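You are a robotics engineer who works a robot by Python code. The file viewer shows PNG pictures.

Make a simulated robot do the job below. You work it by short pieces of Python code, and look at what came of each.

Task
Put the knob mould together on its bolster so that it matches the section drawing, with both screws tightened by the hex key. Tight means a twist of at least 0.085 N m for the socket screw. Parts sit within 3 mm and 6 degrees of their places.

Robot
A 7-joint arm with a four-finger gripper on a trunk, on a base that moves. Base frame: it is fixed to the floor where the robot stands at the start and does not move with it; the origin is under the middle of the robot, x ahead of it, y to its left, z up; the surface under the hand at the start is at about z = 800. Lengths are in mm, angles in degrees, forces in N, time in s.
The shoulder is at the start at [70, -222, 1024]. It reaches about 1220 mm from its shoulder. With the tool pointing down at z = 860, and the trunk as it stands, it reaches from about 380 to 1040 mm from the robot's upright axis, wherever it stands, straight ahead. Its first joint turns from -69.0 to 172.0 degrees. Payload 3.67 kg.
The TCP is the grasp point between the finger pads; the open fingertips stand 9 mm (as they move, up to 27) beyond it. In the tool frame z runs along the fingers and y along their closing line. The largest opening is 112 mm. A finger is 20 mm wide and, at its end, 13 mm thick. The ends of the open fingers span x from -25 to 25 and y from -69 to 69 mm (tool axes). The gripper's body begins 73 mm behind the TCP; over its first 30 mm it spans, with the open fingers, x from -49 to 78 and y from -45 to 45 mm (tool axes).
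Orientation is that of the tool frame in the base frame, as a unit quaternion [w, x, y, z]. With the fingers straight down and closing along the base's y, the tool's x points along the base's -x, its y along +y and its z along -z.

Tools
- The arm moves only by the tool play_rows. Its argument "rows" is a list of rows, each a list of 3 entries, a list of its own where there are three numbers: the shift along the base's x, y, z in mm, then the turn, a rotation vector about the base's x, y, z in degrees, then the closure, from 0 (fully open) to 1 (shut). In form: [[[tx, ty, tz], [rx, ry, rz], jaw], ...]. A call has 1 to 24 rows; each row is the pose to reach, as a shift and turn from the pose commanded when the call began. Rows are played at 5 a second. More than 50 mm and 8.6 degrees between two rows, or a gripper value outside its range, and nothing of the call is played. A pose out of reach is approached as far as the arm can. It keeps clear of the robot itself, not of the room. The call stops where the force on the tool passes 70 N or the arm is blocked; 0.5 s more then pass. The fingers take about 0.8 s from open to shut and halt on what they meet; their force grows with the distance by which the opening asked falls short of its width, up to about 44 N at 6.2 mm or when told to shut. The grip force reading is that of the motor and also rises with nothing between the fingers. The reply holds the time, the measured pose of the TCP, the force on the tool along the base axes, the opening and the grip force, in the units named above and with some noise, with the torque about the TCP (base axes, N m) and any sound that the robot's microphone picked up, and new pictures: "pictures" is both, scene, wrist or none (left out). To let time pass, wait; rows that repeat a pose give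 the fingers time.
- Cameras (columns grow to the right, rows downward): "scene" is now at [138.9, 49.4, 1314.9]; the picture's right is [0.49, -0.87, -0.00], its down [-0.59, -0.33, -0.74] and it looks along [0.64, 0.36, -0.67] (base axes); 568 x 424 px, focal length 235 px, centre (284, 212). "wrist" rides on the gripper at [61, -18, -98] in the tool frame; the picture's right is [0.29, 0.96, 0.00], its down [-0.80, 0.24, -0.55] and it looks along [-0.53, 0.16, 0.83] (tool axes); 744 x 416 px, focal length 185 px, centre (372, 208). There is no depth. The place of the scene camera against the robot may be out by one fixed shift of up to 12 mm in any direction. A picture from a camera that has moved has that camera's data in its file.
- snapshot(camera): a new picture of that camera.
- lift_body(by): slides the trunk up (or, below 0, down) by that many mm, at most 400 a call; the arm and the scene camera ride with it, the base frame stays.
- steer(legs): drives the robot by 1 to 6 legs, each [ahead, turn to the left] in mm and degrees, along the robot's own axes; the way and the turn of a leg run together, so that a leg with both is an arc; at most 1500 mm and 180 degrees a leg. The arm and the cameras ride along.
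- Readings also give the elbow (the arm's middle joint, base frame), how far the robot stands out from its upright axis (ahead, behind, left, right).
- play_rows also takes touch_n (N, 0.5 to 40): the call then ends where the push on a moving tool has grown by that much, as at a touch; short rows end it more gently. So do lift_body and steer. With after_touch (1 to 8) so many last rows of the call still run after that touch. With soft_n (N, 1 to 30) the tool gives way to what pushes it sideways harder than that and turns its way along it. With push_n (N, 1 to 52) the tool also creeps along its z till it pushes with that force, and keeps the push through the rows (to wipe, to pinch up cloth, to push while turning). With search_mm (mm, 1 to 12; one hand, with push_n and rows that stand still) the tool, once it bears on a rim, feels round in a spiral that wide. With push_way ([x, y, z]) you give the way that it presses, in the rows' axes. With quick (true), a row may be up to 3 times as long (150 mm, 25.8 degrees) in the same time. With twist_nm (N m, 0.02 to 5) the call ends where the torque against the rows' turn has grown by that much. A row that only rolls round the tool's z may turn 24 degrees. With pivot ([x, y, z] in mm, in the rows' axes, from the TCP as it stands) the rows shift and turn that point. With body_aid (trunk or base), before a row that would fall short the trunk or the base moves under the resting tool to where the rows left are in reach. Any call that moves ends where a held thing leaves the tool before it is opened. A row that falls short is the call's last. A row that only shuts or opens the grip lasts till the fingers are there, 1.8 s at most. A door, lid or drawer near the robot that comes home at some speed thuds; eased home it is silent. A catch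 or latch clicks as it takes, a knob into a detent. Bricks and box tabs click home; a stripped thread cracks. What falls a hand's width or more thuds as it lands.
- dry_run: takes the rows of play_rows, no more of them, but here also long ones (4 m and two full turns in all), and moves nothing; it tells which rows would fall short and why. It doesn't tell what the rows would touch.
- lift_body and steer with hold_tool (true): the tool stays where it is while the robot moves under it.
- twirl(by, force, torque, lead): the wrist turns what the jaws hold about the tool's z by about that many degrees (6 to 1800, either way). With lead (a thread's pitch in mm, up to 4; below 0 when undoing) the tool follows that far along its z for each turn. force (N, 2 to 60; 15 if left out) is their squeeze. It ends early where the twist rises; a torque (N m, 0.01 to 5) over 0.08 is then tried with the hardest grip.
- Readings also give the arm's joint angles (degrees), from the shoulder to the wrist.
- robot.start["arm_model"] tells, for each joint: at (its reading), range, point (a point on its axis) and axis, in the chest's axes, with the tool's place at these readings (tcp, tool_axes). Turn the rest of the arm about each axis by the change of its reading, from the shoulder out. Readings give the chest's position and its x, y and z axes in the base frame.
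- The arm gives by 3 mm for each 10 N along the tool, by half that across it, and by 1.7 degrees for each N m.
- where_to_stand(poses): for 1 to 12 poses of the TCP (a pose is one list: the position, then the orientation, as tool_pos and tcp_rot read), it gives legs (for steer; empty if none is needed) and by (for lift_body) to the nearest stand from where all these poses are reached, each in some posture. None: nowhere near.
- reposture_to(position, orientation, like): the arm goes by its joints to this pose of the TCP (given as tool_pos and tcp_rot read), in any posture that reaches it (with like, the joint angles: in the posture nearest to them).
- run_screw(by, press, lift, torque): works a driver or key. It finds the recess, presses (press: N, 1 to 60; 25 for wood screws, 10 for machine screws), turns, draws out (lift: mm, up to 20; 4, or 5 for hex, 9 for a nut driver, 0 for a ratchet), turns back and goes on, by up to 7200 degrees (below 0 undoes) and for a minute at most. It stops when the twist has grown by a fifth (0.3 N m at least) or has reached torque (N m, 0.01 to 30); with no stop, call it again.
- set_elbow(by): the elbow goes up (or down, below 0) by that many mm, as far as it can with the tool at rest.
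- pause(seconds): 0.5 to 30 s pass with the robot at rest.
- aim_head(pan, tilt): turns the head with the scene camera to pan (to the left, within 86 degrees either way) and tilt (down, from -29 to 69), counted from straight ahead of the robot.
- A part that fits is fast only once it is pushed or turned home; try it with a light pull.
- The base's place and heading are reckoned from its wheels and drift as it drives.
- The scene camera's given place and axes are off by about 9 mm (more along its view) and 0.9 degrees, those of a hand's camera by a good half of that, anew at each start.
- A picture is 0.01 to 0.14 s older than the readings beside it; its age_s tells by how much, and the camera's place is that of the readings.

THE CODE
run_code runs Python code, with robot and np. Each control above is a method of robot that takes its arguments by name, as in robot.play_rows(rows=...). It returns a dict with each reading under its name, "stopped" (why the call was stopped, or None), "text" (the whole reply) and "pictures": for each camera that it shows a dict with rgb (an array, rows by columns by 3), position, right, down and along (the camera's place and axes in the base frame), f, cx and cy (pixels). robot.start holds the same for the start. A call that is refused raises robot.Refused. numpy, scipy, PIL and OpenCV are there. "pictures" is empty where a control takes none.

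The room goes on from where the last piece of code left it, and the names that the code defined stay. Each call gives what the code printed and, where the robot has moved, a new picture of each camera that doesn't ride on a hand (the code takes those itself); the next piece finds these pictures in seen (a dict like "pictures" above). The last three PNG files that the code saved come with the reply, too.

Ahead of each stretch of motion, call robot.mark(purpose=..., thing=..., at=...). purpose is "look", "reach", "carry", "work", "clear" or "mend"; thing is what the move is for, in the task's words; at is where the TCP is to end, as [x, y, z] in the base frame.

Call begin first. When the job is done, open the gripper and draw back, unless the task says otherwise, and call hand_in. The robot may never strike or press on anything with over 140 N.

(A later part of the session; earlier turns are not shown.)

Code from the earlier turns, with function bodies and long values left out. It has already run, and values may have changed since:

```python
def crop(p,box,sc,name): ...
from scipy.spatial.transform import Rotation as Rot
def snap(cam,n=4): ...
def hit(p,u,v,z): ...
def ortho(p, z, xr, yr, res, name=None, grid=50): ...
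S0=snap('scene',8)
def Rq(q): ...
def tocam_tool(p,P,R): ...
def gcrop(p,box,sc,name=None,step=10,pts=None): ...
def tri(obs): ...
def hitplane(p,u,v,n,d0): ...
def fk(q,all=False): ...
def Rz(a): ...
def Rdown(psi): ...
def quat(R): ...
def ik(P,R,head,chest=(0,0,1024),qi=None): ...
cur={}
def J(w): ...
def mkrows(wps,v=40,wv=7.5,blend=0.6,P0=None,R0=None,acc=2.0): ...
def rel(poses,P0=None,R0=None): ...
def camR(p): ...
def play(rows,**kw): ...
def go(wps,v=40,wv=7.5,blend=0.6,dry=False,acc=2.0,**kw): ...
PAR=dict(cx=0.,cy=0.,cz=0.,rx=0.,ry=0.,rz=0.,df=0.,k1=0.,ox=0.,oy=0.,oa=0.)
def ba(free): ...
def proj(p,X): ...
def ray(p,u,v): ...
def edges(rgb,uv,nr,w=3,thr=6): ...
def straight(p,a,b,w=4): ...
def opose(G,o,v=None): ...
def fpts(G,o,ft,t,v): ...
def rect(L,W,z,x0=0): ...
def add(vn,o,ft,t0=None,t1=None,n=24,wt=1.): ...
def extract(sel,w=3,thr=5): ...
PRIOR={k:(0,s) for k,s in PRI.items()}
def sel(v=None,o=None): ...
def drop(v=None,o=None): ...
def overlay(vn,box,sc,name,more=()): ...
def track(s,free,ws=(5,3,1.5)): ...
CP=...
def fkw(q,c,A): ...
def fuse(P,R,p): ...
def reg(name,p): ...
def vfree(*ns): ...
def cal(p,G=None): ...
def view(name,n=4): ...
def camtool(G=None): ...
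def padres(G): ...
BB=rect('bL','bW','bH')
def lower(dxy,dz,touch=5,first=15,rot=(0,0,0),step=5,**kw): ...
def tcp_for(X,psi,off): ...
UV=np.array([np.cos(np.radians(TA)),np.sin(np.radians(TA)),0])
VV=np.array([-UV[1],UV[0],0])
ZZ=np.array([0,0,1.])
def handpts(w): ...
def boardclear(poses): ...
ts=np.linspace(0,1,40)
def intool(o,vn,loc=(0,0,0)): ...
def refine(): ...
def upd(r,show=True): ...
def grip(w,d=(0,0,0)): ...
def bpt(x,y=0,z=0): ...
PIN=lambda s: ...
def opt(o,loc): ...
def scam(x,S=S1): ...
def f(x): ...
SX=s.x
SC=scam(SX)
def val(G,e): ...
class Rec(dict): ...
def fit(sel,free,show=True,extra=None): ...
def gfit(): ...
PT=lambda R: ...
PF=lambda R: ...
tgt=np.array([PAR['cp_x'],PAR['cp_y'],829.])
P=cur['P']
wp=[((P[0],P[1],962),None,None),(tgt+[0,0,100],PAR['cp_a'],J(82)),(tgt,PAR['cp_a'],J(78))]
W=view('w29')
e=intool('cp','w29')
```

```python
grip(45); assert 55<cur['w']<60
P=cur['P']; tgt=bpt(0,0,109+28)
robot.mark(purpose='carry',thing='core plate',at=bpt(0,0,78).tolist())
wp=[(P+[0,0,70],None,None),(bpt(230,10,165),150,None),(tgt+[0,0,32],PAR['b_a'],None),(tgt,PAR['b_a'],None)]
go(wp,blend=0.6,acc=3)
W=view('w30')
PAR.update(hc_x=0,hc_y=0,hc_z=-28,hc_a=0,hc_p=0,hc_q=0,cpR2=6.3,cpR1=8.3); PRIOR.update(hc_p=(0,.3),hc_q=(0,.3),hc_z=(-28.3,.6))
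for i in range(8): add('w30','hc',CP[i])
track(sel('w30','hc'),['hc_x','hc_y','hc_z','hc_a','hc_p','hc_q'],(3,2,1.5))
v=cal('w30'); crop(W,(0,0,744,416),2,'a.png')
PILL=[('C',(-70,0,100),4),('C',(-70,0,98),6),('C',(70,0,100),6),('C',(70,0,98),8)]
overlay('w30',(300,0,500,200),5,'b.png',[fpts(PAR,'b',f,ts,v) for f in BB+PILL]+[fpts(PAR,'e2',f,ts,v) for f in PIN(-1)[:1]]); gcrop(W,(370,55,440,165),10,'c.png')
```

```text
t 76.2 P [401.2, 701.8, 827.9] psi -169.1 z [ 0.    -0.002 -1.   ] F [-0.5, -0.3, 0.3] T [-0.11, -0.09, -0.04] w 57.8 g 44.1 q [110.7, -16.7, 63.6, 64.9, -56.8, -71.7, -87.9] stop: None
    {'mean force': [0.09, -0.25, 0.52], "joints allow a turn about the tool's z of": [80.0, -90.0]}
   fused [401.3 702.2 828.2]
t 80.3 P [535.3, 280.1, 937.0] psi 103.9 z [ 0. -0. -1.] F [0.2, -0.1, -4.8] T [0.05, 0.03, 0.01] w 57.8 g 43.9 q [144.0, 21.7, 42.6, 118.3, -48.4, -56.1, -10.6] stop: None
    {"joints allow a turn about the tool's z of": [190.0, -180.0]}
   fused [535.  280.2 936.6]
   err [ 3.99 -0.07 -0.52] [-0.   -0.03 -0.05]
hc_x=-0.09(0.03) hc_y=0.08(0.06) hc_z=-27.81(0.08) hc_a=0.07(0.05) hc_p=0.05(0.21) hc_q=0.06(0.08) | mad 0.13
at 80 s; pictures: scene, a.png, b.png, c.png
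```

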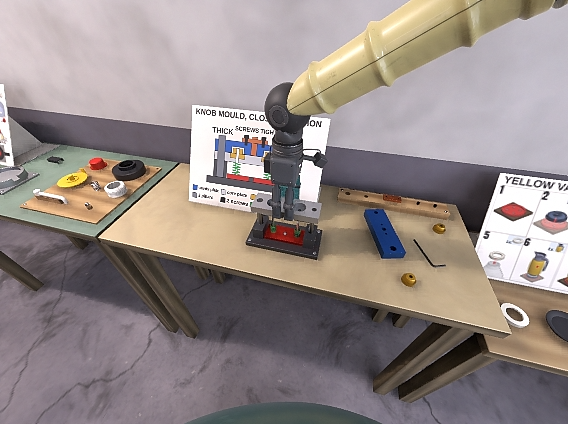

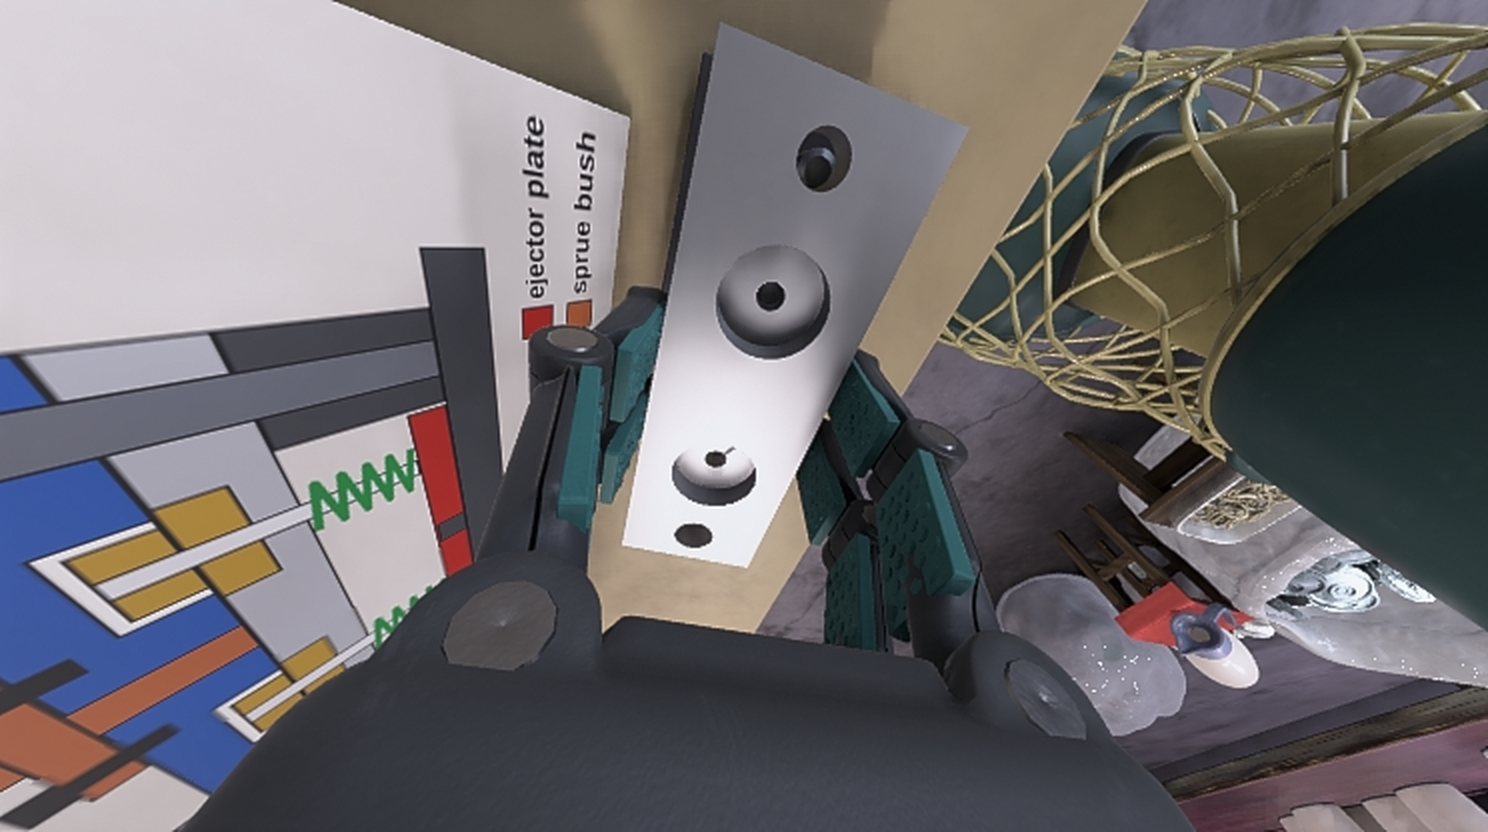

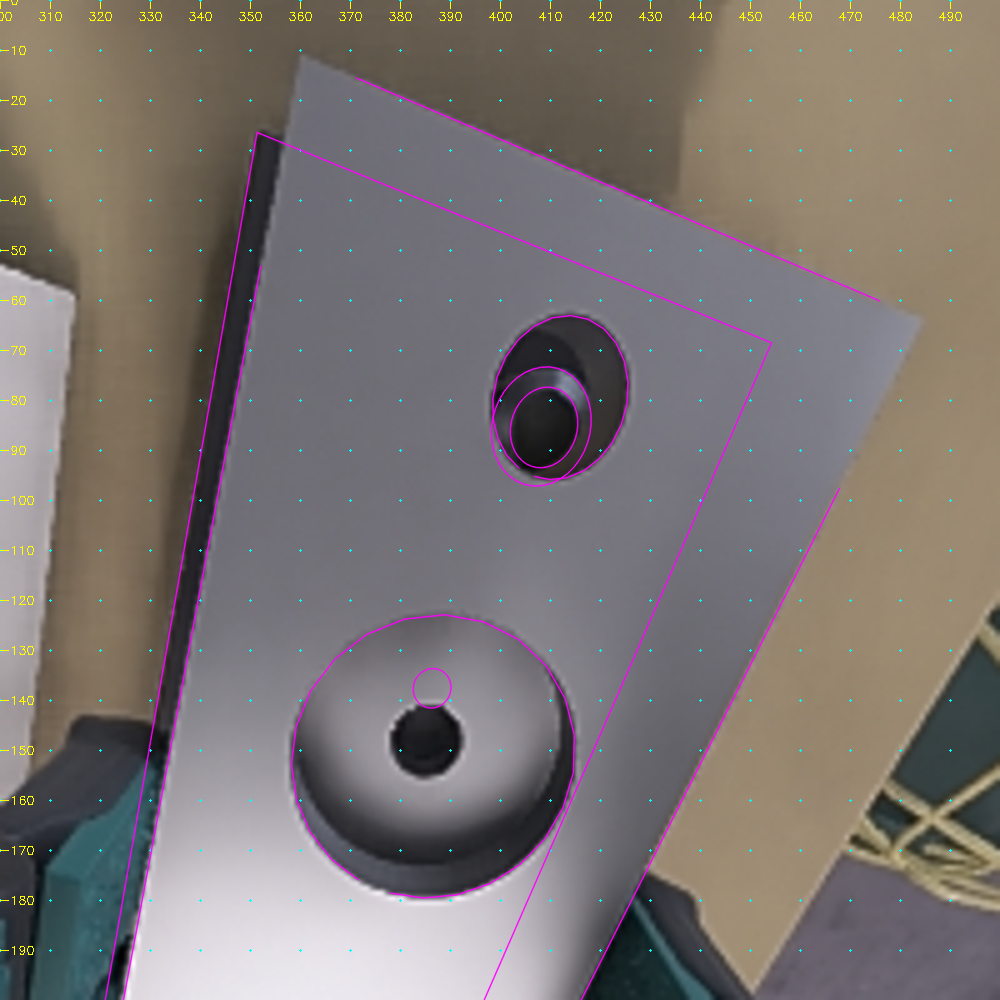

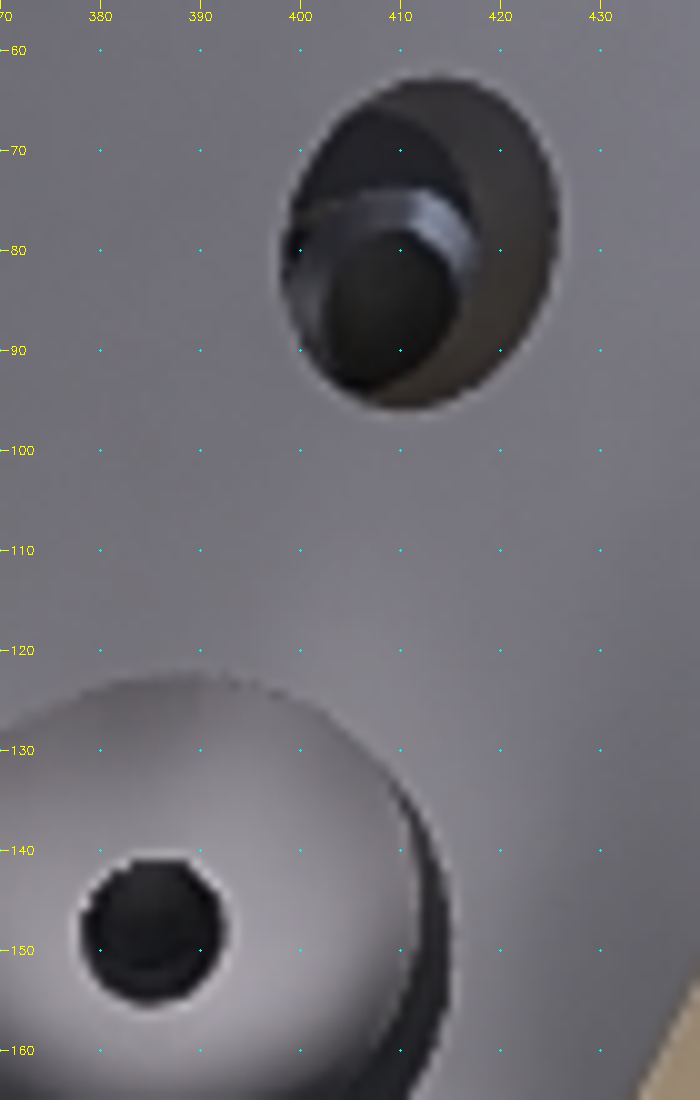

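```python
cur['cmd']=np.array([533.05,279.5,936.6])
def play(rows,**kw):
    r=robot.play_rows(rows=rows,**kw); upd(r); cur['jaw']=rows[-1][2]; refine()
    d=np.array(rows[-1][0],float); c=cur['cmd']+d
    if any(k in kw for k in ('push_n','soft_n','pivot')) or (r['stopped'] and 'touch_n' not in kw): c=cur['P'].copy()
    elif r['stopped']:
        e=d-(np.array(rows[-2][0]) if len(rows)>1 else 0); e=e/(np.linalg.norm(e)+1e-9); c=c+e*((cur['P']-c)@e)
        if np.linalg.norm(c-cur['P'])>4: c=cur['P'].copy()
    cur['wander']=cur['P']-c; cur['cmd']=c+0.05*cur['wander']; print('   wander',cur['wander'].round(1)); return r
def go(wps,v=40,wv=7.5,blend=0.6,dry=False,acc=3.0,**kw):
    P0,R0=cur['cmd'].copy(),cur['R']; poses=mkrows(wps,v,wv,blend,P0=P0,acc=acc)
    if dry:
        idx=np.unique(np.linspace(0,len(poses)-1,24).round().astype(int)); print(len(poses),robot.dry_run(rows=rel([poses[i] for i in idx],P0))['text']); return
    while poses:
        ch,poses=poses[:24],poses[24:]
        r=play(rel(ch,P0,R0),**kw); P0,R0=ch[-1][:2]
        if r['stopped']: break
    print('   err',(cur['P']-P0).round(2),np.degrees(Rot.from_matrix(cur['R']@R0.T).as_rotvec()).round(2)); return r
r=lower((-2.9,0.7),-62,10,first=4,step=4)
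W=view('w31'); crop(W,(0,0,744,416),2,'a.png')
```

```text
t 83.7 P [530.5, 281.3, 878.8] psi 104.0 z [ 0.    -0.003 -1.   ] F [-0.1, 0.7, 2.9] T [0.39, 0.33, -0.01] w 57.8 g 43.7 q [140.6, 19.3, 40.0, 120.1, -52.2, -50.0, -7.7] stop: None
    {"joints allow a turn about the tool's z of": [180.0, -180.0]}
   fused [530.2 281.4 878.3]
   wander [0.1 1.2 3.7]
at 84 s; pictures: scene, a.png
```

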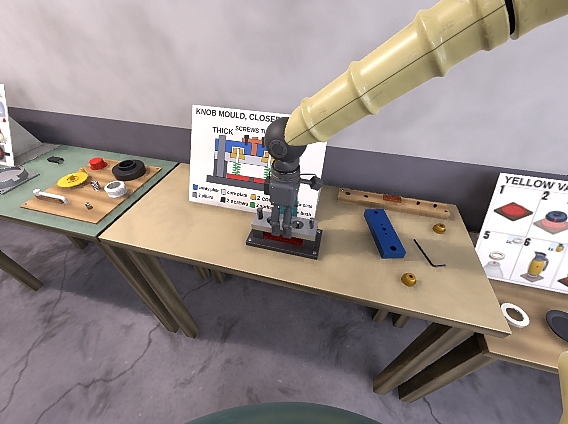

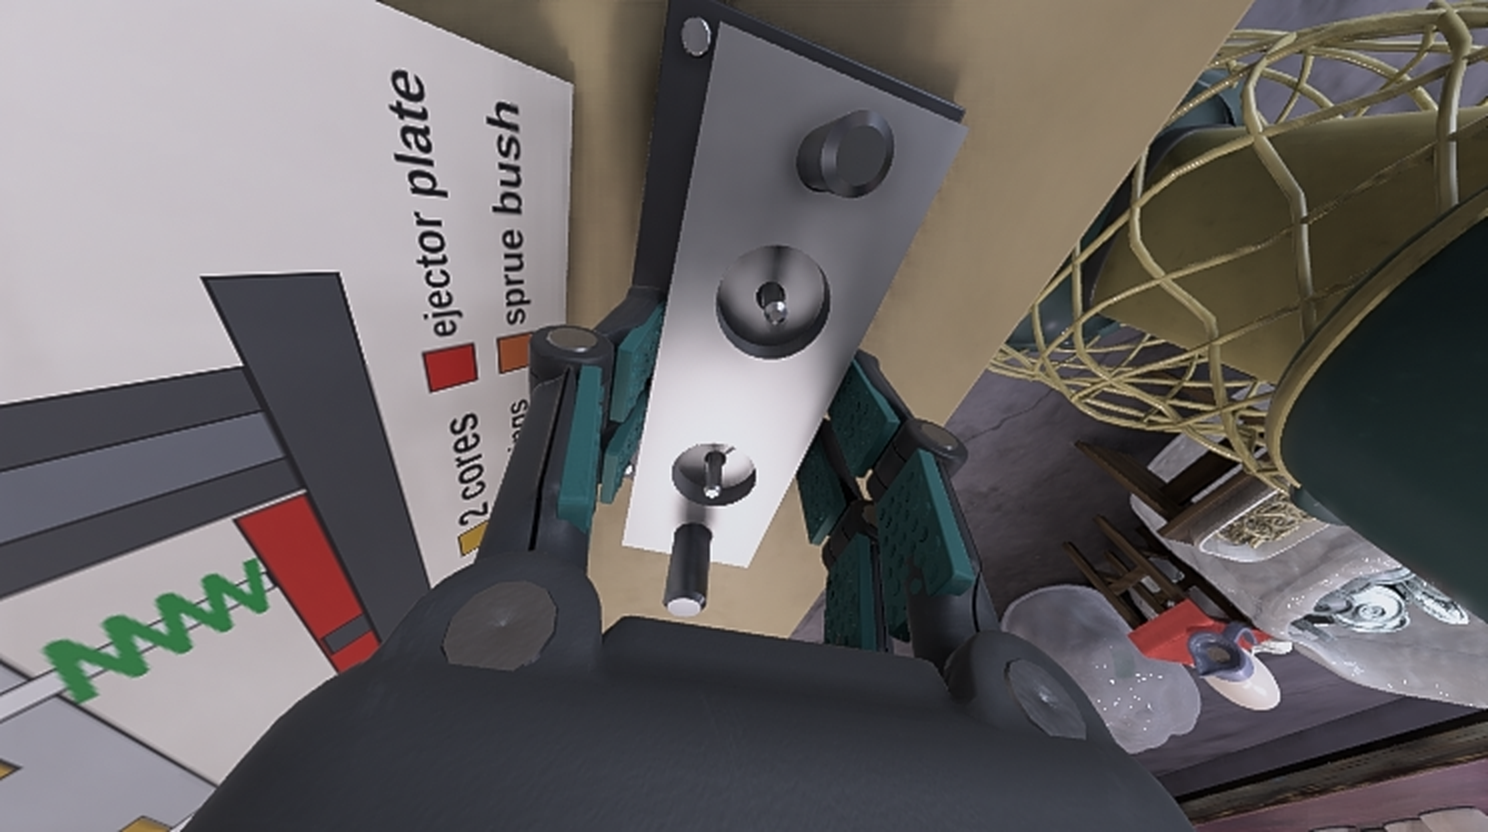

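```python
k1,e1=tri([(cal('w24'),1450/2,265/2),(SC,411.2,276.4)]); k2,e2=tri([(cal('w12'),546/2,276/2),(cal('w0'),202.2,120.4)]); print(k1,e1,k2,e2)
PAR.update(k1_x=k1[0],k1_y=k1[1],k1_z=0,k1_a=104,k2_x=k2[0],k2_y=k2[1],k2_z=0,k2_a=104,kR0=4.2,kR1=11,kR2=15.5,kH=20,kH1=10)
KO=[('C',(0,0,'kH'),'kR0'),('C',(0,0,'kH'),'kR1'),('C',(0,0,'kH1'),'kR2'),('C',(0,0,1),'kR2')]
overlay('w12',(240,90,330,180),8,'a.png',[fpts(PAR,'k2',f,ts,cal('w12')) for f in KO]); overlay('w24',(660,90,744,170),8,'b.png',[fpts(PAR,'k1',f,ts,cal('w24')) for f in KO])
P=cur['cmd']; tgt=tcp_for([k1[0],k1[1],839],104,(15,0,0))
wp=[((P[0],P[1],962),None,None),(tgt+[0,0,100],104,J(44)),(tgt,104,J(42))]; go(wp,dry=True)
```

```text
[555.58207929 -47.03405529 819.93638608] [array([-1. ,  0.4]), array([0.2, 0. ])] [ 781.37710303 -105.55002373  819.61978846] [array([ 0.2, -0.2]), array([-0. ,  0.1])]
16 every row is in reach
at 84 s; pictures: scene, a.png, b.png
```

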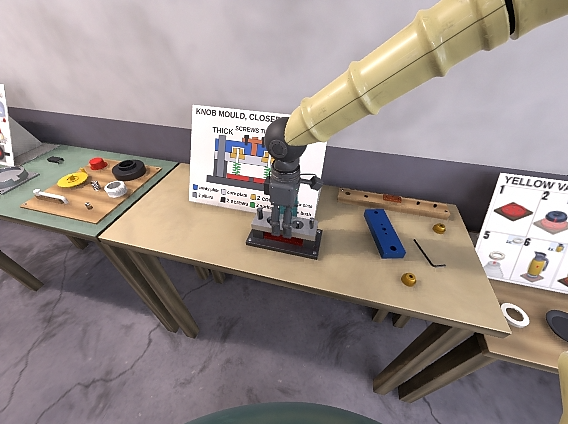

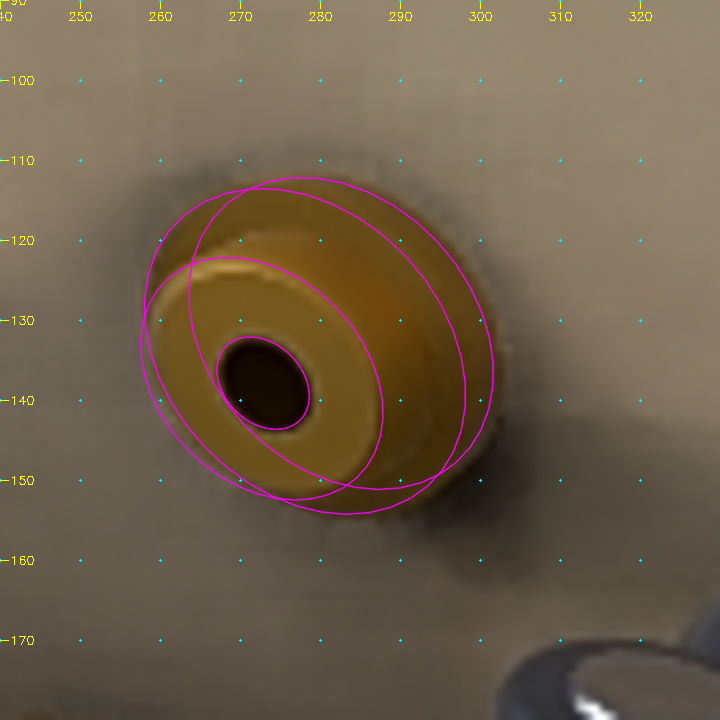

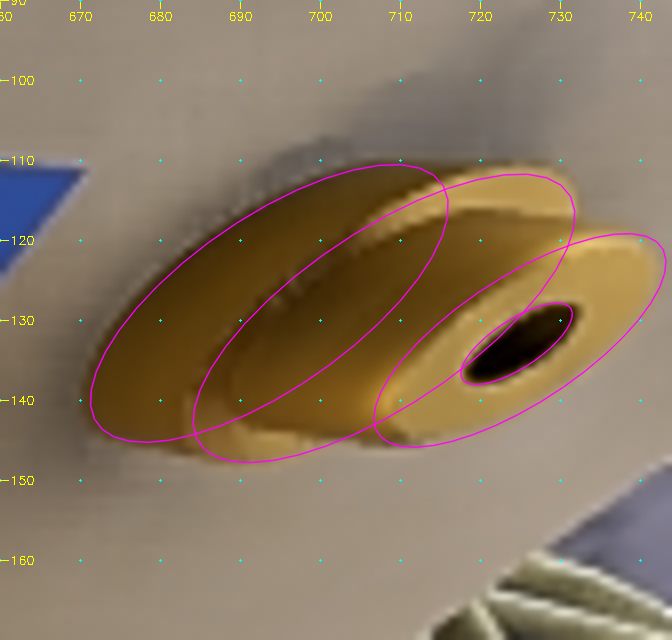

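```python
robot.mark(purpose='clear',thing='core plate',at=[P[0],P[1],960])
play([[[0,0,1.5],[0,0,0],J(72)]]); P=cur['cmd']
wp=[((P[0],P[1],965),None,None),(tgt+[0,0,95],104,J(44)),(tgt,104,J(42))]
print(min(p[0][2] for p in mkrows(wp,blend=.6,acc=3) if 150<p[0][1]<260))
robot.mark(purpose='reach',thing='core',at=tgt.tolist())
go(wp)
W=view('w32')
add('w32','k1',KO[0]); add('w32','k1',KO[3],.3,.8)
track(sel('w32','k1'),['k1_x','k1_y'],(4,2)); e=intool('k1','w32'); print(e)
crop(W,(0,0,744,416),2,'a.png'); overlay('w32',(320,120,430,230),8,'b.png',[fpts(PAR,'k1',f,ts,cal('w32')) for f in KO[1:3]])
```

```text
t 84.6 P [530.2, 279.9, 877.6] psi 104.0 z [ 0. -0. -1.] F [-0.1, -0.6, 0.0] T [0.01, -0.02, 0.01] w 71.7 g 0.0 q [140.6, 19.4, 39.9, 120.1, -52.2, -49.9, -7.7] stop: None
    {"joints allow a turn about the tool's z of": [180.0, -180.0]}
   fused [530.3 280.2 877.5]
   wander [ 0.1 -0.   1.2]
952.8494757010377
t 88.4 P [552.3, -32.1, 840.2] psi 104.0 z [ 0.001  0.002 -1.   ] F [-0.3, 0.5, 0.5] T [-0.02, 0.03, 0.0] w 40.7 g 0.1 q [153.2, 68.6, 25.8, 142.2, -80.2, -73.4, -12.0] stop: None
    {"joints allow a turn about the tool's z of": [300.0, -160.0]}
   fused [551.9 -32.  840. ]
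   wander [-0.   0.5  1. ]
   err [-0.03  0.46  0.95] [ 0.13 -0.04 -0.01]
k1_x=556.61(0.09) k1_y=-46.94(0.10) | mad 0.12
[15.69 -0.89 39.76]
at 88 s; pictures: scene, a.png, b.png
```

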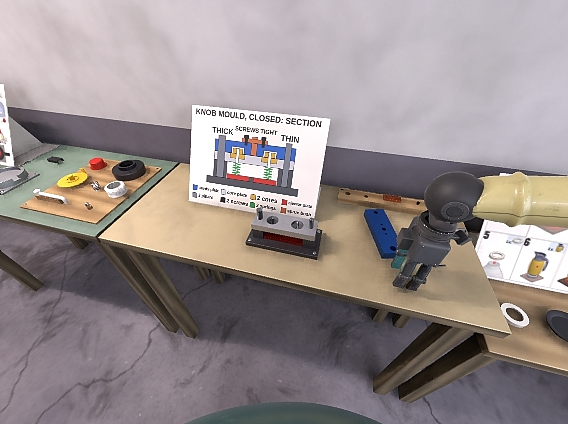

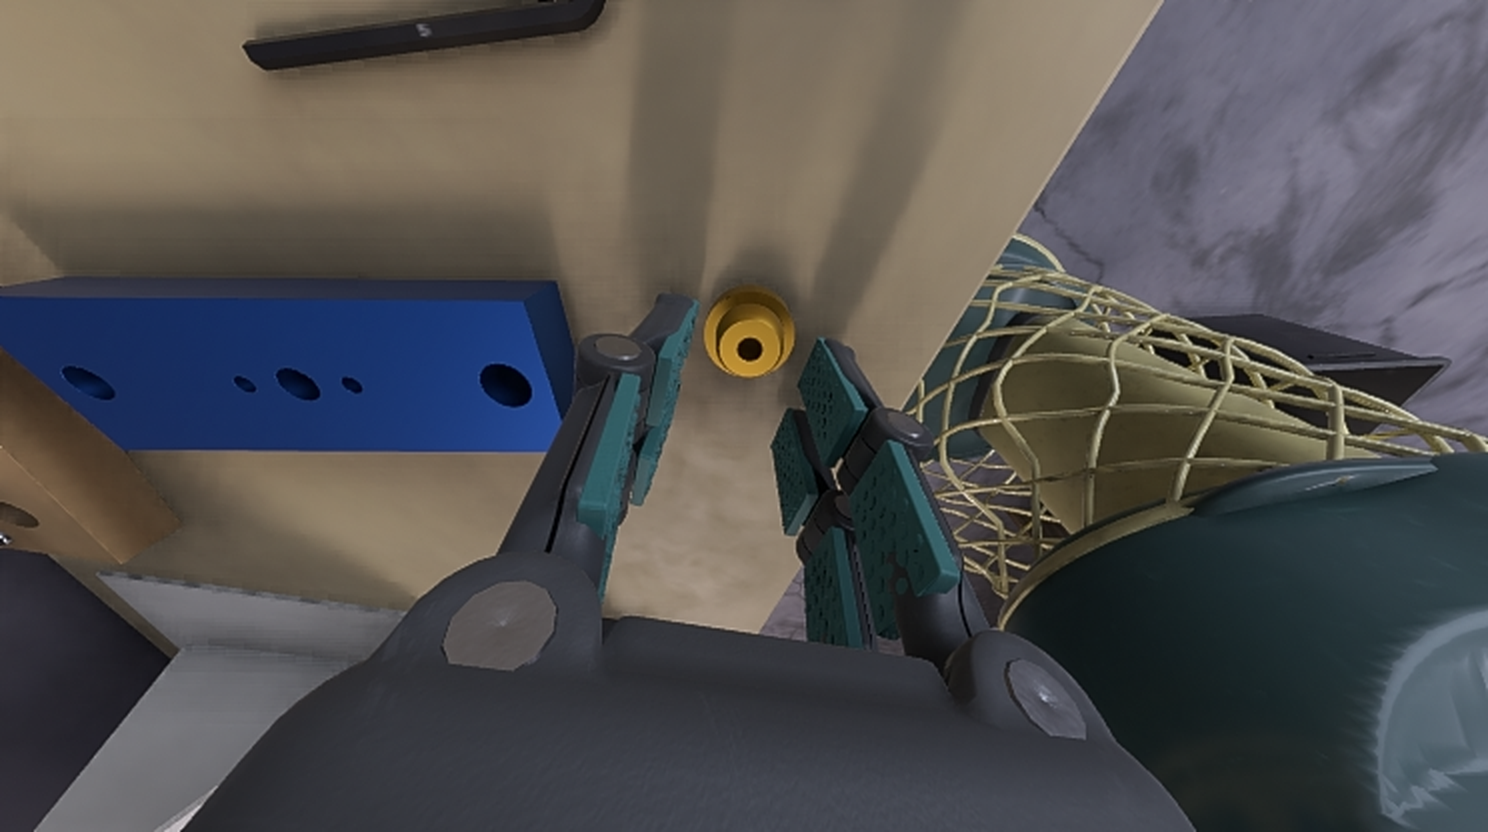

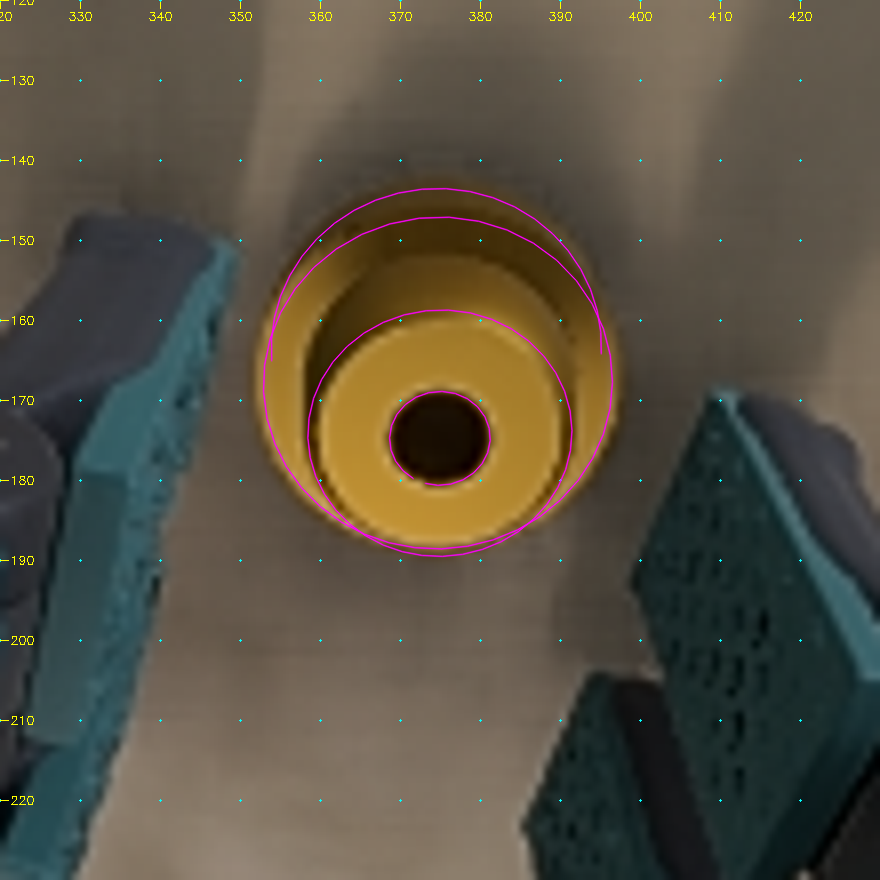

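```python
PAR['kR2']=16
grip(17,(0.5,0.1,-1.2)); W=view('w33')
PAR.update(hk_x=-e[0],hk_y=0,hk_z=-(cur['P'][2]-PAR['tz']),hk_a=0,hk_p=0,hk_q=0)
add('w33','hk',KO[0]); track(sel('w33','hk'),['hk_x','hk_y'],(3,1.5)); overlay('w33',(320,120,430,230),6,'a.png',[fpts(PAR,'hk',f,ts,cal('w33')) for f in KO[1:]])
assert 20<cur['w']<26
P=cur['cmd']; tgt=tcp_for(bpt(-34,0,88),103.95,(-PAR['hk_x'],0,-PAR['hk_z'])); print(tgt)
robot.mark(purpose='carry',thing='core',at=(tgt-[0,0,30]).tolist())
wp=[(P+[0,0,60],None,None),(bpt(-200,0,165),None,None),(tgt+[0,0,40],103.95,None),(tgt,103.95,None)]
print([p[0].round(0).tolist() for p in mkrows(wp,blend=.5,acc=3)])
go(wp,blend=.5)
W=view('w34')
PAR.update(c2_x=PAR['b_x'],c2_y=PAR['b_y'],c2_z=50,c2_a=PAR['b_a'])
add('w34','c2',CP[0],.7,.97); add('w34','c2',CP[1]); add('w34','c2',CP[2],.03,.3); add('w34','b',BB[1]); add('w34','b',BB[2],.03,.4); add('w34','b',BB[0],.7,.97)
add('w34','hk',KO[0]); add('w34','hk',KO[3],.35,.65)
overlay('w34',(310,50,450,210),6,'b.png',[fpts(PAR,'c2',CP[7],ts,cal('w34'))]); gcrop(W,(330,110,430,210),9,'c.png')
```

```text
t 89.3 P [551.5, -32.1, 838.1] psi 104.0 z [-0.002  0.001 -1.   ] F [0.8, 0.2, 0.7] T [-0.04, 0.0, 0.0] w 23.2 g 40.4 q [153.0, 68.5, 25.7, 142.1, -80.3, -73.2, -12.0] stop: None
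    {"joints allow a turn about the tool's z of": [300.0, -160.0]}
   fused [551.3 -32.2 838. ]
   wander [-1.1  0.1  0.2]
hk_x=-15.80(0.10) hk_y=0.13(0.10) | mad 0.05
[535.41525877 262.59307038 925.99860769]
[[551.0, -32.0, 844.0], [552.0, -32.0, 863.0], [553.0, -30.0, 894.0], [559.0, -2.0, 915.0], [567.0, 31.0, 934.0], [574.0, 63.0, 952.0], [576.0, 98.0, 965.0], [567.0, 134.0, 965.0], [558.0, 172.0, 966.0], [549.0, 209.0, 966.0], [540.0, 246.0, 966.0], [535.0, 262.0, 951.0], [535.0, 263.0, 932.0], [535.0, 263.0, 926.0]]
t 92.4 P [534.6, 264.0, 926.7] psi 104.0 z [-0.002  0.001 -1.   ] F [-0.7, 0.5, -1.2] T [0.0, 0.02, 0.0] w 23.2 g 41.5 q [136.6, 29.5, 51.2, 120.2, -58.2, -63.3, -3.4] stop: None
    {"joints allow a turn about the tool's z of": [240.0, -180.0]}
   fused [534.6 264.5 927.8]
   wander [-0.9  1.9  1.8]
   err [-0.86  1.91  1.83] [ 0.08  0.13 -0.  ]
at 92 s; pictures: scene, a.png, b.png, c.png
```

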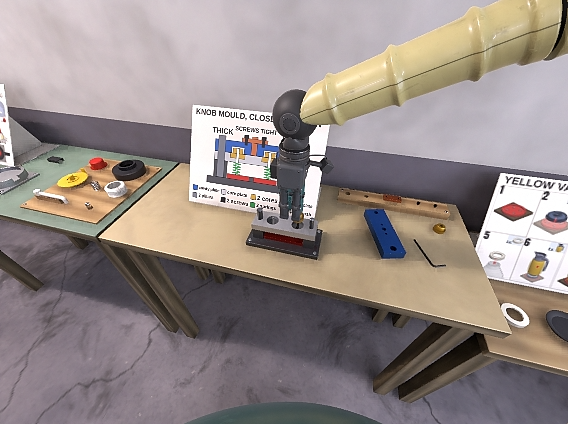

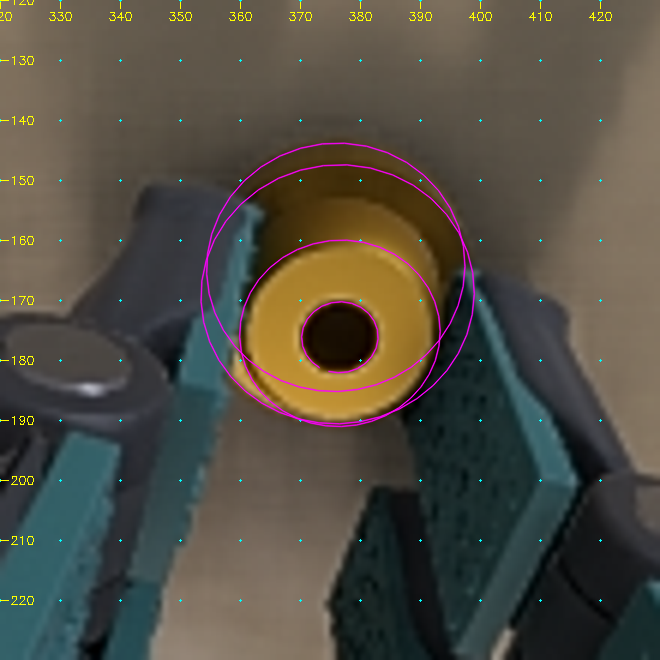

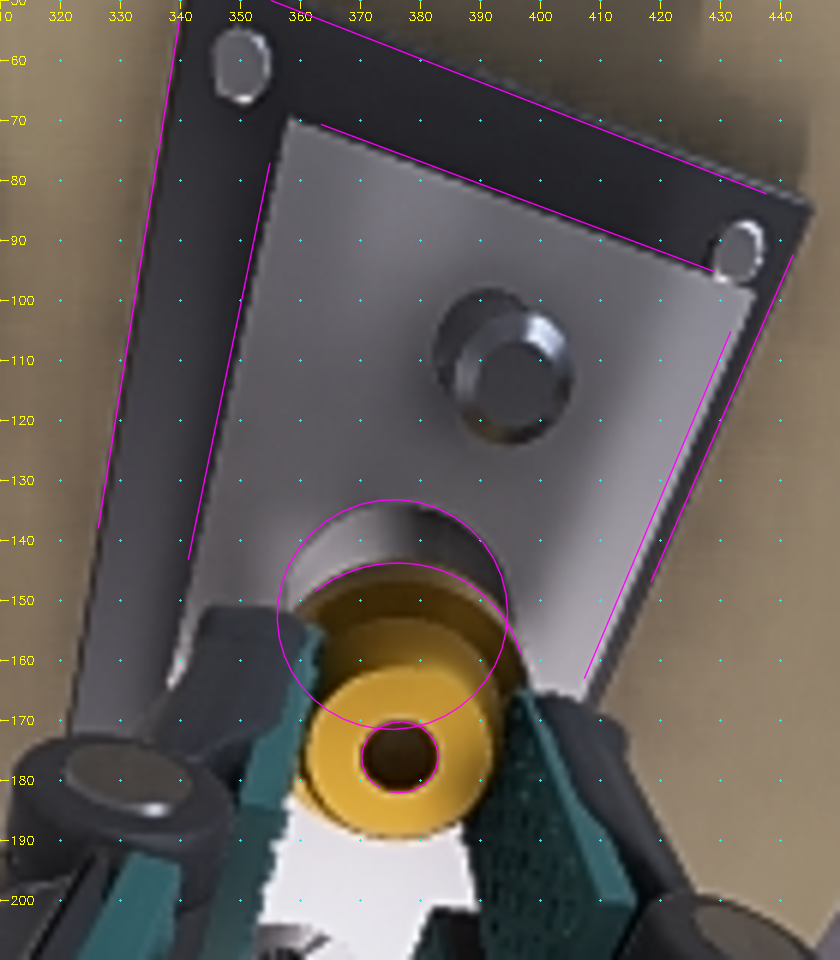

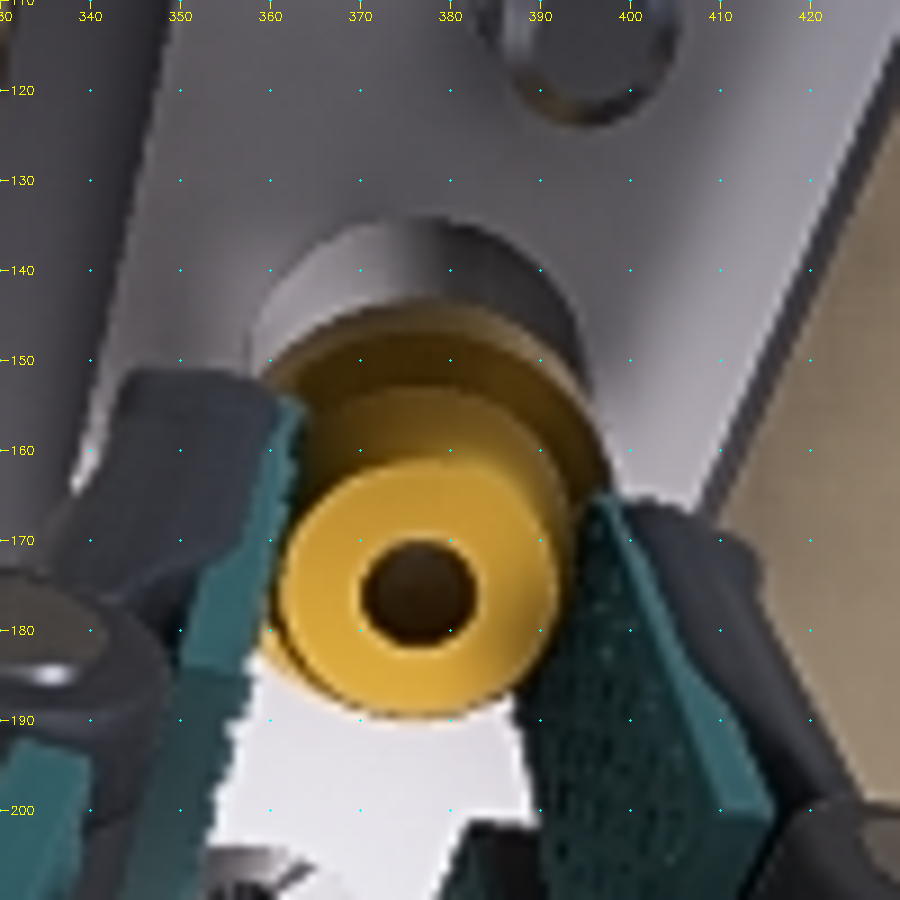

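```python
add('w34','c2',CP[7],.35,.65)
track(sel('w34',['b','c2']),vfree('w34')+['c2_x','c2_y'],(3,1.5))
v=cal('w34'); d=opt('c2',(-34,0,8))-opose(PAR,'hk',v)[1]; print(d)
r=lower(d[:2]+0.5*cur['wander'][:2],d[2]-1.5,7,first=5,step=3.5)
W=view('w35'); gcrop(W,(320,100,440,220),7,'a.png'); print('bottom',cur['P'][2]+PAR['hk_z'])
```

```text
vw34_x=0.08(0.18) vw34_y=0.25(0.17) vw34_z=-0.53(0.20) c2_x=530.04(0.12) c2_y=280.78(0.12) | mad 0.08
[-1.64005513e-02 -1.67757910e+00 -3.12581843e+01]
t 95.2 P [534.6, 261.0, 895.6] psi 104.1 z [ 0.001  0.002 -1.   ] F [-1.0, 0.6, 0.8] T [0.03, 0.01, -0.01] w 23.2 g 41.7 q [135.0, 29.0, 49.5, 121.4, -60.9, -60.5, -2.0] stop: stopped in row 10: the force on the tool changed by as much as was asked; the commanded pose now lies on the row's line, as far along as the tool got
    {"joints allow a turn about the tool's z of": [240.0, -180.0]}
   fused [534.3 261.2 896.8]
   wander [-0.6 -0.8  0. ]
bottom 858.9152186132322
at 95 s; pictures: scene, a.png
```

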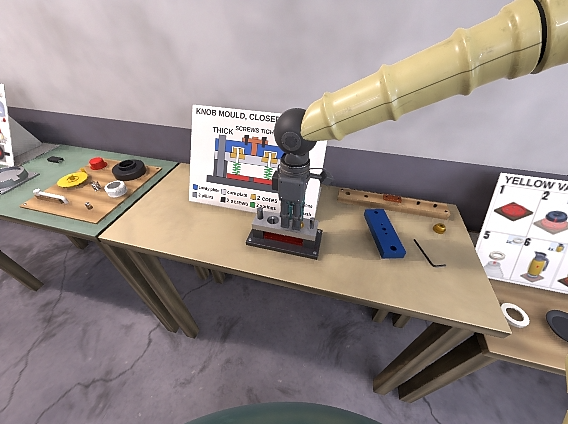

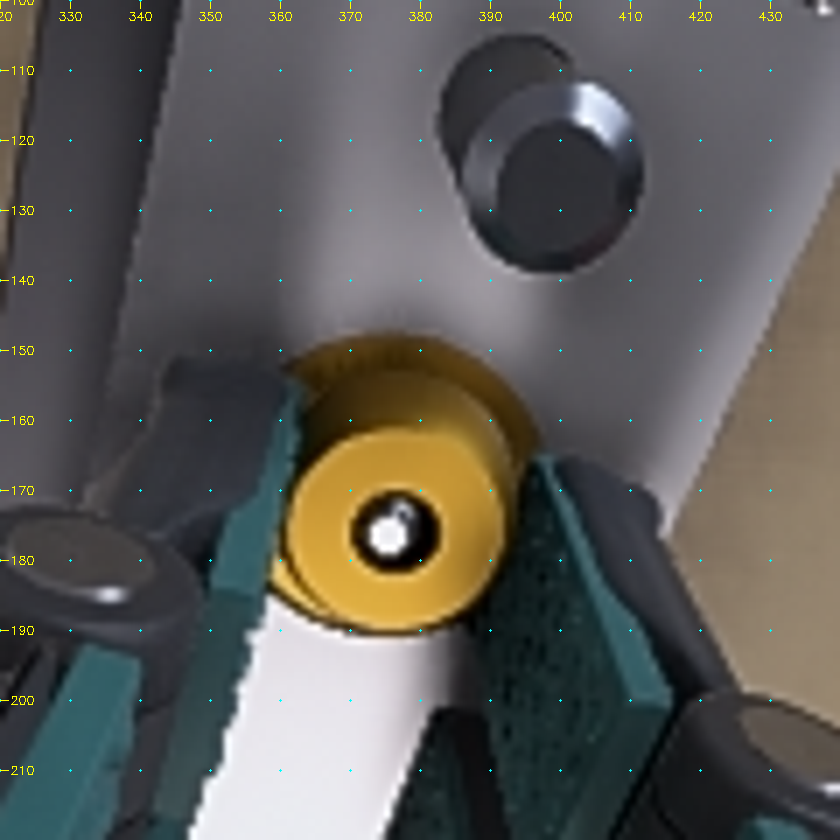

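```python
def plane_of(c,a,b): n=np.cross(ray(c,*a),ray(c,*b)); n/=np.linalg.norm(n); return n,n@c['position']
n,d0=plane_of(cal('w12'),(318/2,96/2),(0,318/2))
for uv in ((497,173),(467,262)):
    X=hitplane(scam(SX,S0),*uv,n,d0); print(X.round(0),X@UV,X@VV)
X=hit(cal('w12'),380/2,330/2,800); print('table right edge',X@UV,X@VV)
for uv in ((318/2,96/2),(0,318/2)):
    X=hitplane(cal('w12'),*uv,UV-0.6*ZZ,660-480); print(X@UV,X@VV,X[2])
```

```text
[ 892. -195.  964.] 819.8039155747821 -402.96730290618655
[ 767. -228.  736.] 690.48217777754 -404.8827245564818
table right edge 788.6141011839554 -371.45372145453183
694.4697502056457 -323.442903764962 857.4495836760761
728.4690173616557 -325.26956065887333 914.1150289360929
at 95 s; pictures: none, as the robot has not moved
```

```python
P=cur['cmd']; robot.mark(purpose='clear',thing='core',at=[P[0],P[1],960])
grip(36); W=view('w36'); P=cur['cmd']
tgt=tcp_for([k2[0],k2[1],838.7],50,(-15,0,0))
wp=[((P[0],P[1],965),None,None),(tgt+[0,0,90],50,J(42)),(tgt,50,J(42))]
print(boardclear(mkrows(wp,v=10,wv=2)))
robot.mark(purpose='reach',thing='core',at=tgt.tolist())
go(wp)
W=view('w37'); add('w37','k2',KO[0]); add('w37','k2',KO[3],.3,.7)
track(sel('w37','k2'),['k2_x','k2_y'],(4,2)); e=intool('k2','w37'); print(e)
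crop(W,(0,0,744,416),2,'a.png'); overlay('w37',(310,150,420,260),8,'b.png')
```

```text
t 95.7 P [534.9, 260.7, 895.3] psi 104.1 z [ 0.001  0.002 -1.   ] F [0.3, 0.9, -0.2] T [-0.01, 0.01, 0.0] w 36.0 g 0.1 q [135.0, 29.1, 49.5, 121.4, -60.9, -60.5, -2.0] stop: None
    {'mean force': [-0.13, 0.51, 0.41], "joints allow a turn about the tool's z of": [240.0, -180.0]}
   fused [534.6 260.9 896.5]
   wander [-0.3 -1.  -0.3]
64.5
t 100.0 P [770.0, -116.8, 836.7] psi 50.2 z [ 0.003 -0.005 -1.   ] F [0.2, -0.2, -0.5] T [0.0, -0.02, -0.01] w 41.9 g 0.0 q [147.8, 76.4, 28.7, 115.6, -81.6, -81.6, 13.4] stop: None
    {"joints allow a turn about the tool's z of": [160.0, -180.0]}
   fused [ 770.3 -116.9  836.7]
   wander [-1.4  0.2 -2. ]
   err [-1.45  0.16 -2.03] [-0.24 -0.16  0.12]
k2_x=781.92(0.11) k2_y=-104.58(0.10) | mad 0.13
[-16.95  -0.86  36.49]
at 100 s; pictures: scene, a.png, b.png
```

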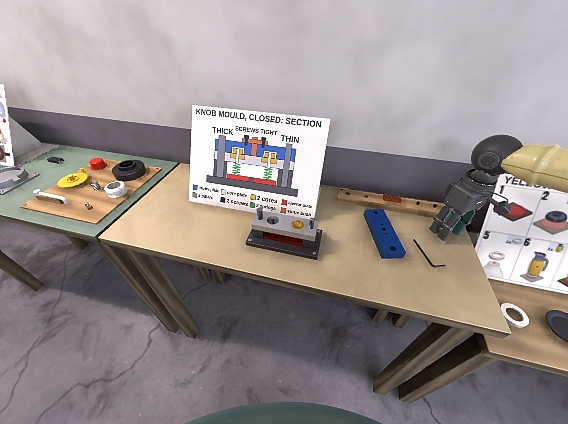

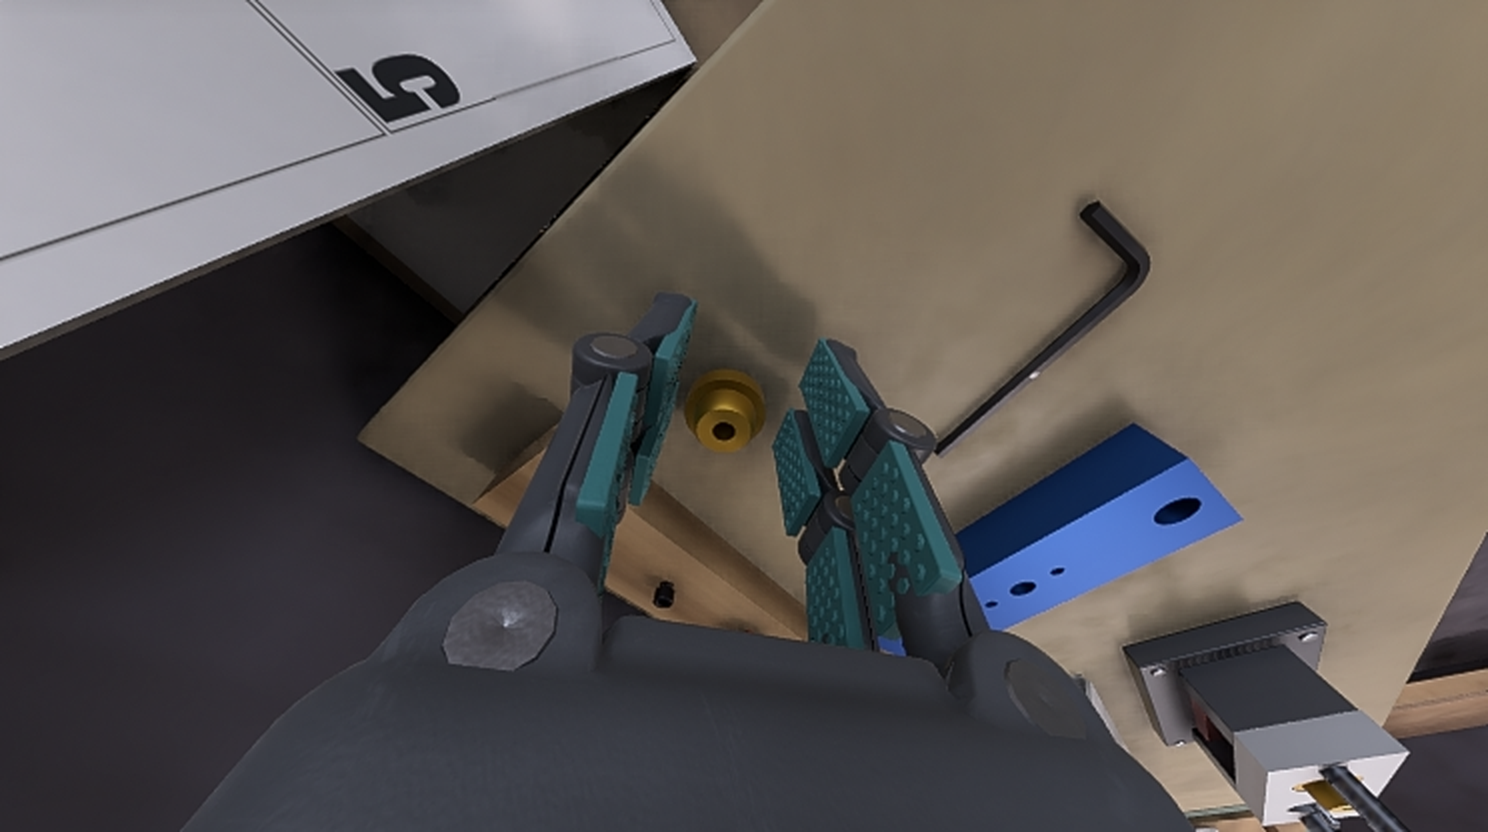

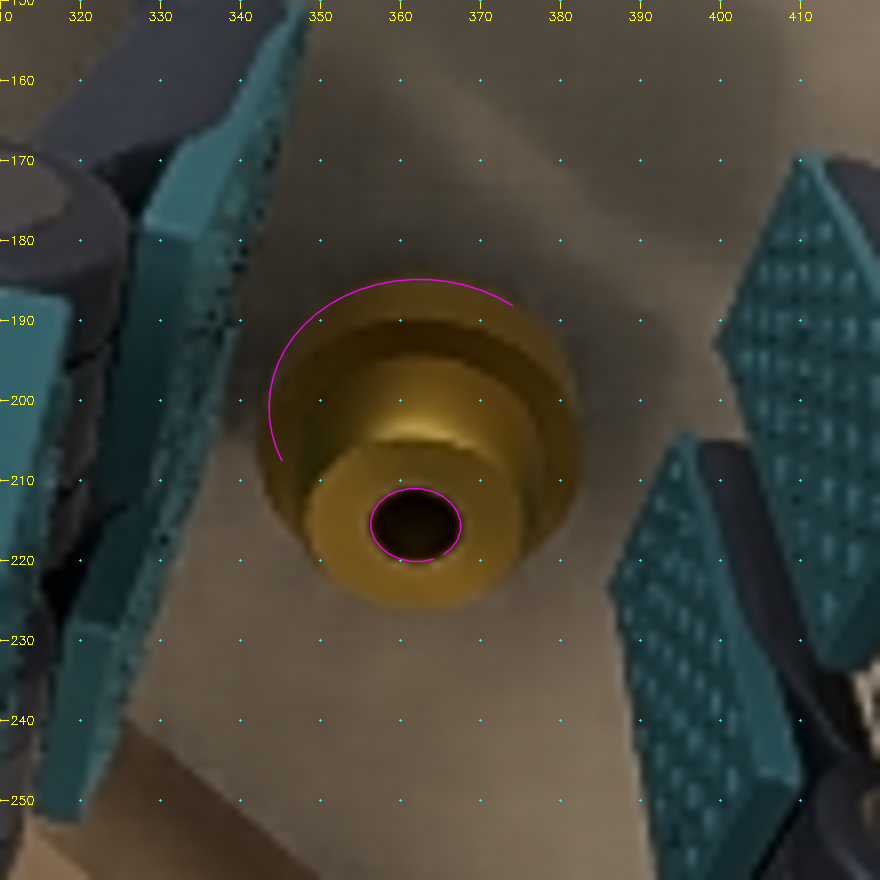

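```python
print('elbow',cur['r']['elbow'])
d=[0.8,0,1.3]; play([[d,[0,0,0],J(37)],[d,[0,0,0],J(17)]]); W=view('w38')
PAR.update(hl_x=-e[0],hl_y=0,hl_z=-(cur['P'][2]-PAR['tz']),hl_a=0)
add('w38','hl',KO[0]); track(sel('w38','hl'),['hl_x','hl_y'],(3,1.5)); overlay('w38',(310,150,420,260),6,'a.png',[fpts(PAR,'hl',f,ts,cal('w38')) for f in KO[1:]])
assert 20<cur['w']<26
P=cur['cmd']; tgt=tcp_for(opt('c2',(34,0,38)),103.95,(-PAR['hl_x'],0,-PAR['hl_z'])); print(tgt)
robot.mark(purpose='carry',thing='core',at=(tgt-[0,0,30]).tolist())
wp=[(P+[0,0,60],None,None),(bpt(-190,-60,165),90,None),(tgt+[0,0,40],103.95,None),(tgt,103.95,None)]
print(boardclear(mkrows(wp,v=10,wv=2)))
go(wp,blend=.5)
W=view('w39')
add('w39','c2',CP[0],.6,.97); add('w39','c2',CP[1]); add('w39','c2',CP[2],.03,.4); add('w39','b',BB[2],.03,.5); add('w39','b',BB[0],.6,.9); add('w39','c2',CP[6],.4,.6)
add('w39','hl',KO[0]); track(sel('w39'),vfree('w39')+['c2_x','c2_y','c2_a','hl_x','hl_y'],(3,1.5))
v=cal('w39'); d=opt('c2',(34,0,8))-opose(PAR,'hl',v)[1]; print(d)
overlay('w39',(300,0,460,250),4,'b.png',[fpts(PAR,'hl',f,ts,v) for f in KO[2:]]); gcrop(W,(320,150,420,250),9,'c.png')
```

```text
elbow [526.9, -527.7, 1124.9]
t 100.7 P [772.3, -117.8, 838.7] psi 50.2 z [ 0.001 -0.002 -1.   ] F [0.0, -0.2, 0.1] T [0.05, 0.01, -0.01] w 23.2 g 24.4 q [148.0, 76.4, 28.7, 115.4, -81.3, -81.7, 13.2] stop: None
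    {"joints allow a turn about the tool's z of": [160.0, -180.0]}
   fused [ 771.8 -116.7  838.8]
   wander [-0.7  0.3 -1.1]
hl_x=16.52(0.13) hl_y=0.17(0.12) | mad 0.07
[525.8298391  297.73826595 926.84846497]
72.5
t 104.6 P [526.5, 297.8, 925.3] psi 103.6 z [ 0.006  0.001 -1.   ] F [-0.5, -0.1, -1.1] T [-0.03, 0.0, -0.02] w 23.2 g 42.4 q [131.8, 27.8, 56.4, 117.6, -60.6, -65.9, 0.4] stop: None
    {"joints allow a turn about the tool's z of": [230.0, -180.0]}
   fused [526.6 298.6 925.1]
   wander [ 0.7  0.9 -1.8]
   err [ 0.74  0.88 -1.78] [ 0.06 -0.24 -0.31]
vw39_x=-0.61(0.23) vw39_y=-0.15(0.58) vw39_z=-0.60(0.16) c2_x=530.26(0.22) c2_y=280.75(0.59) c2_a=103.93(0.14) hl_x=16.55(0.14) hl_y=0.17(0.13) | mad 0.08
[  0.03711002  -0.81543918 -27.62382787]
at 105 s; pictures: scene, a.png, b.png, c.png
```

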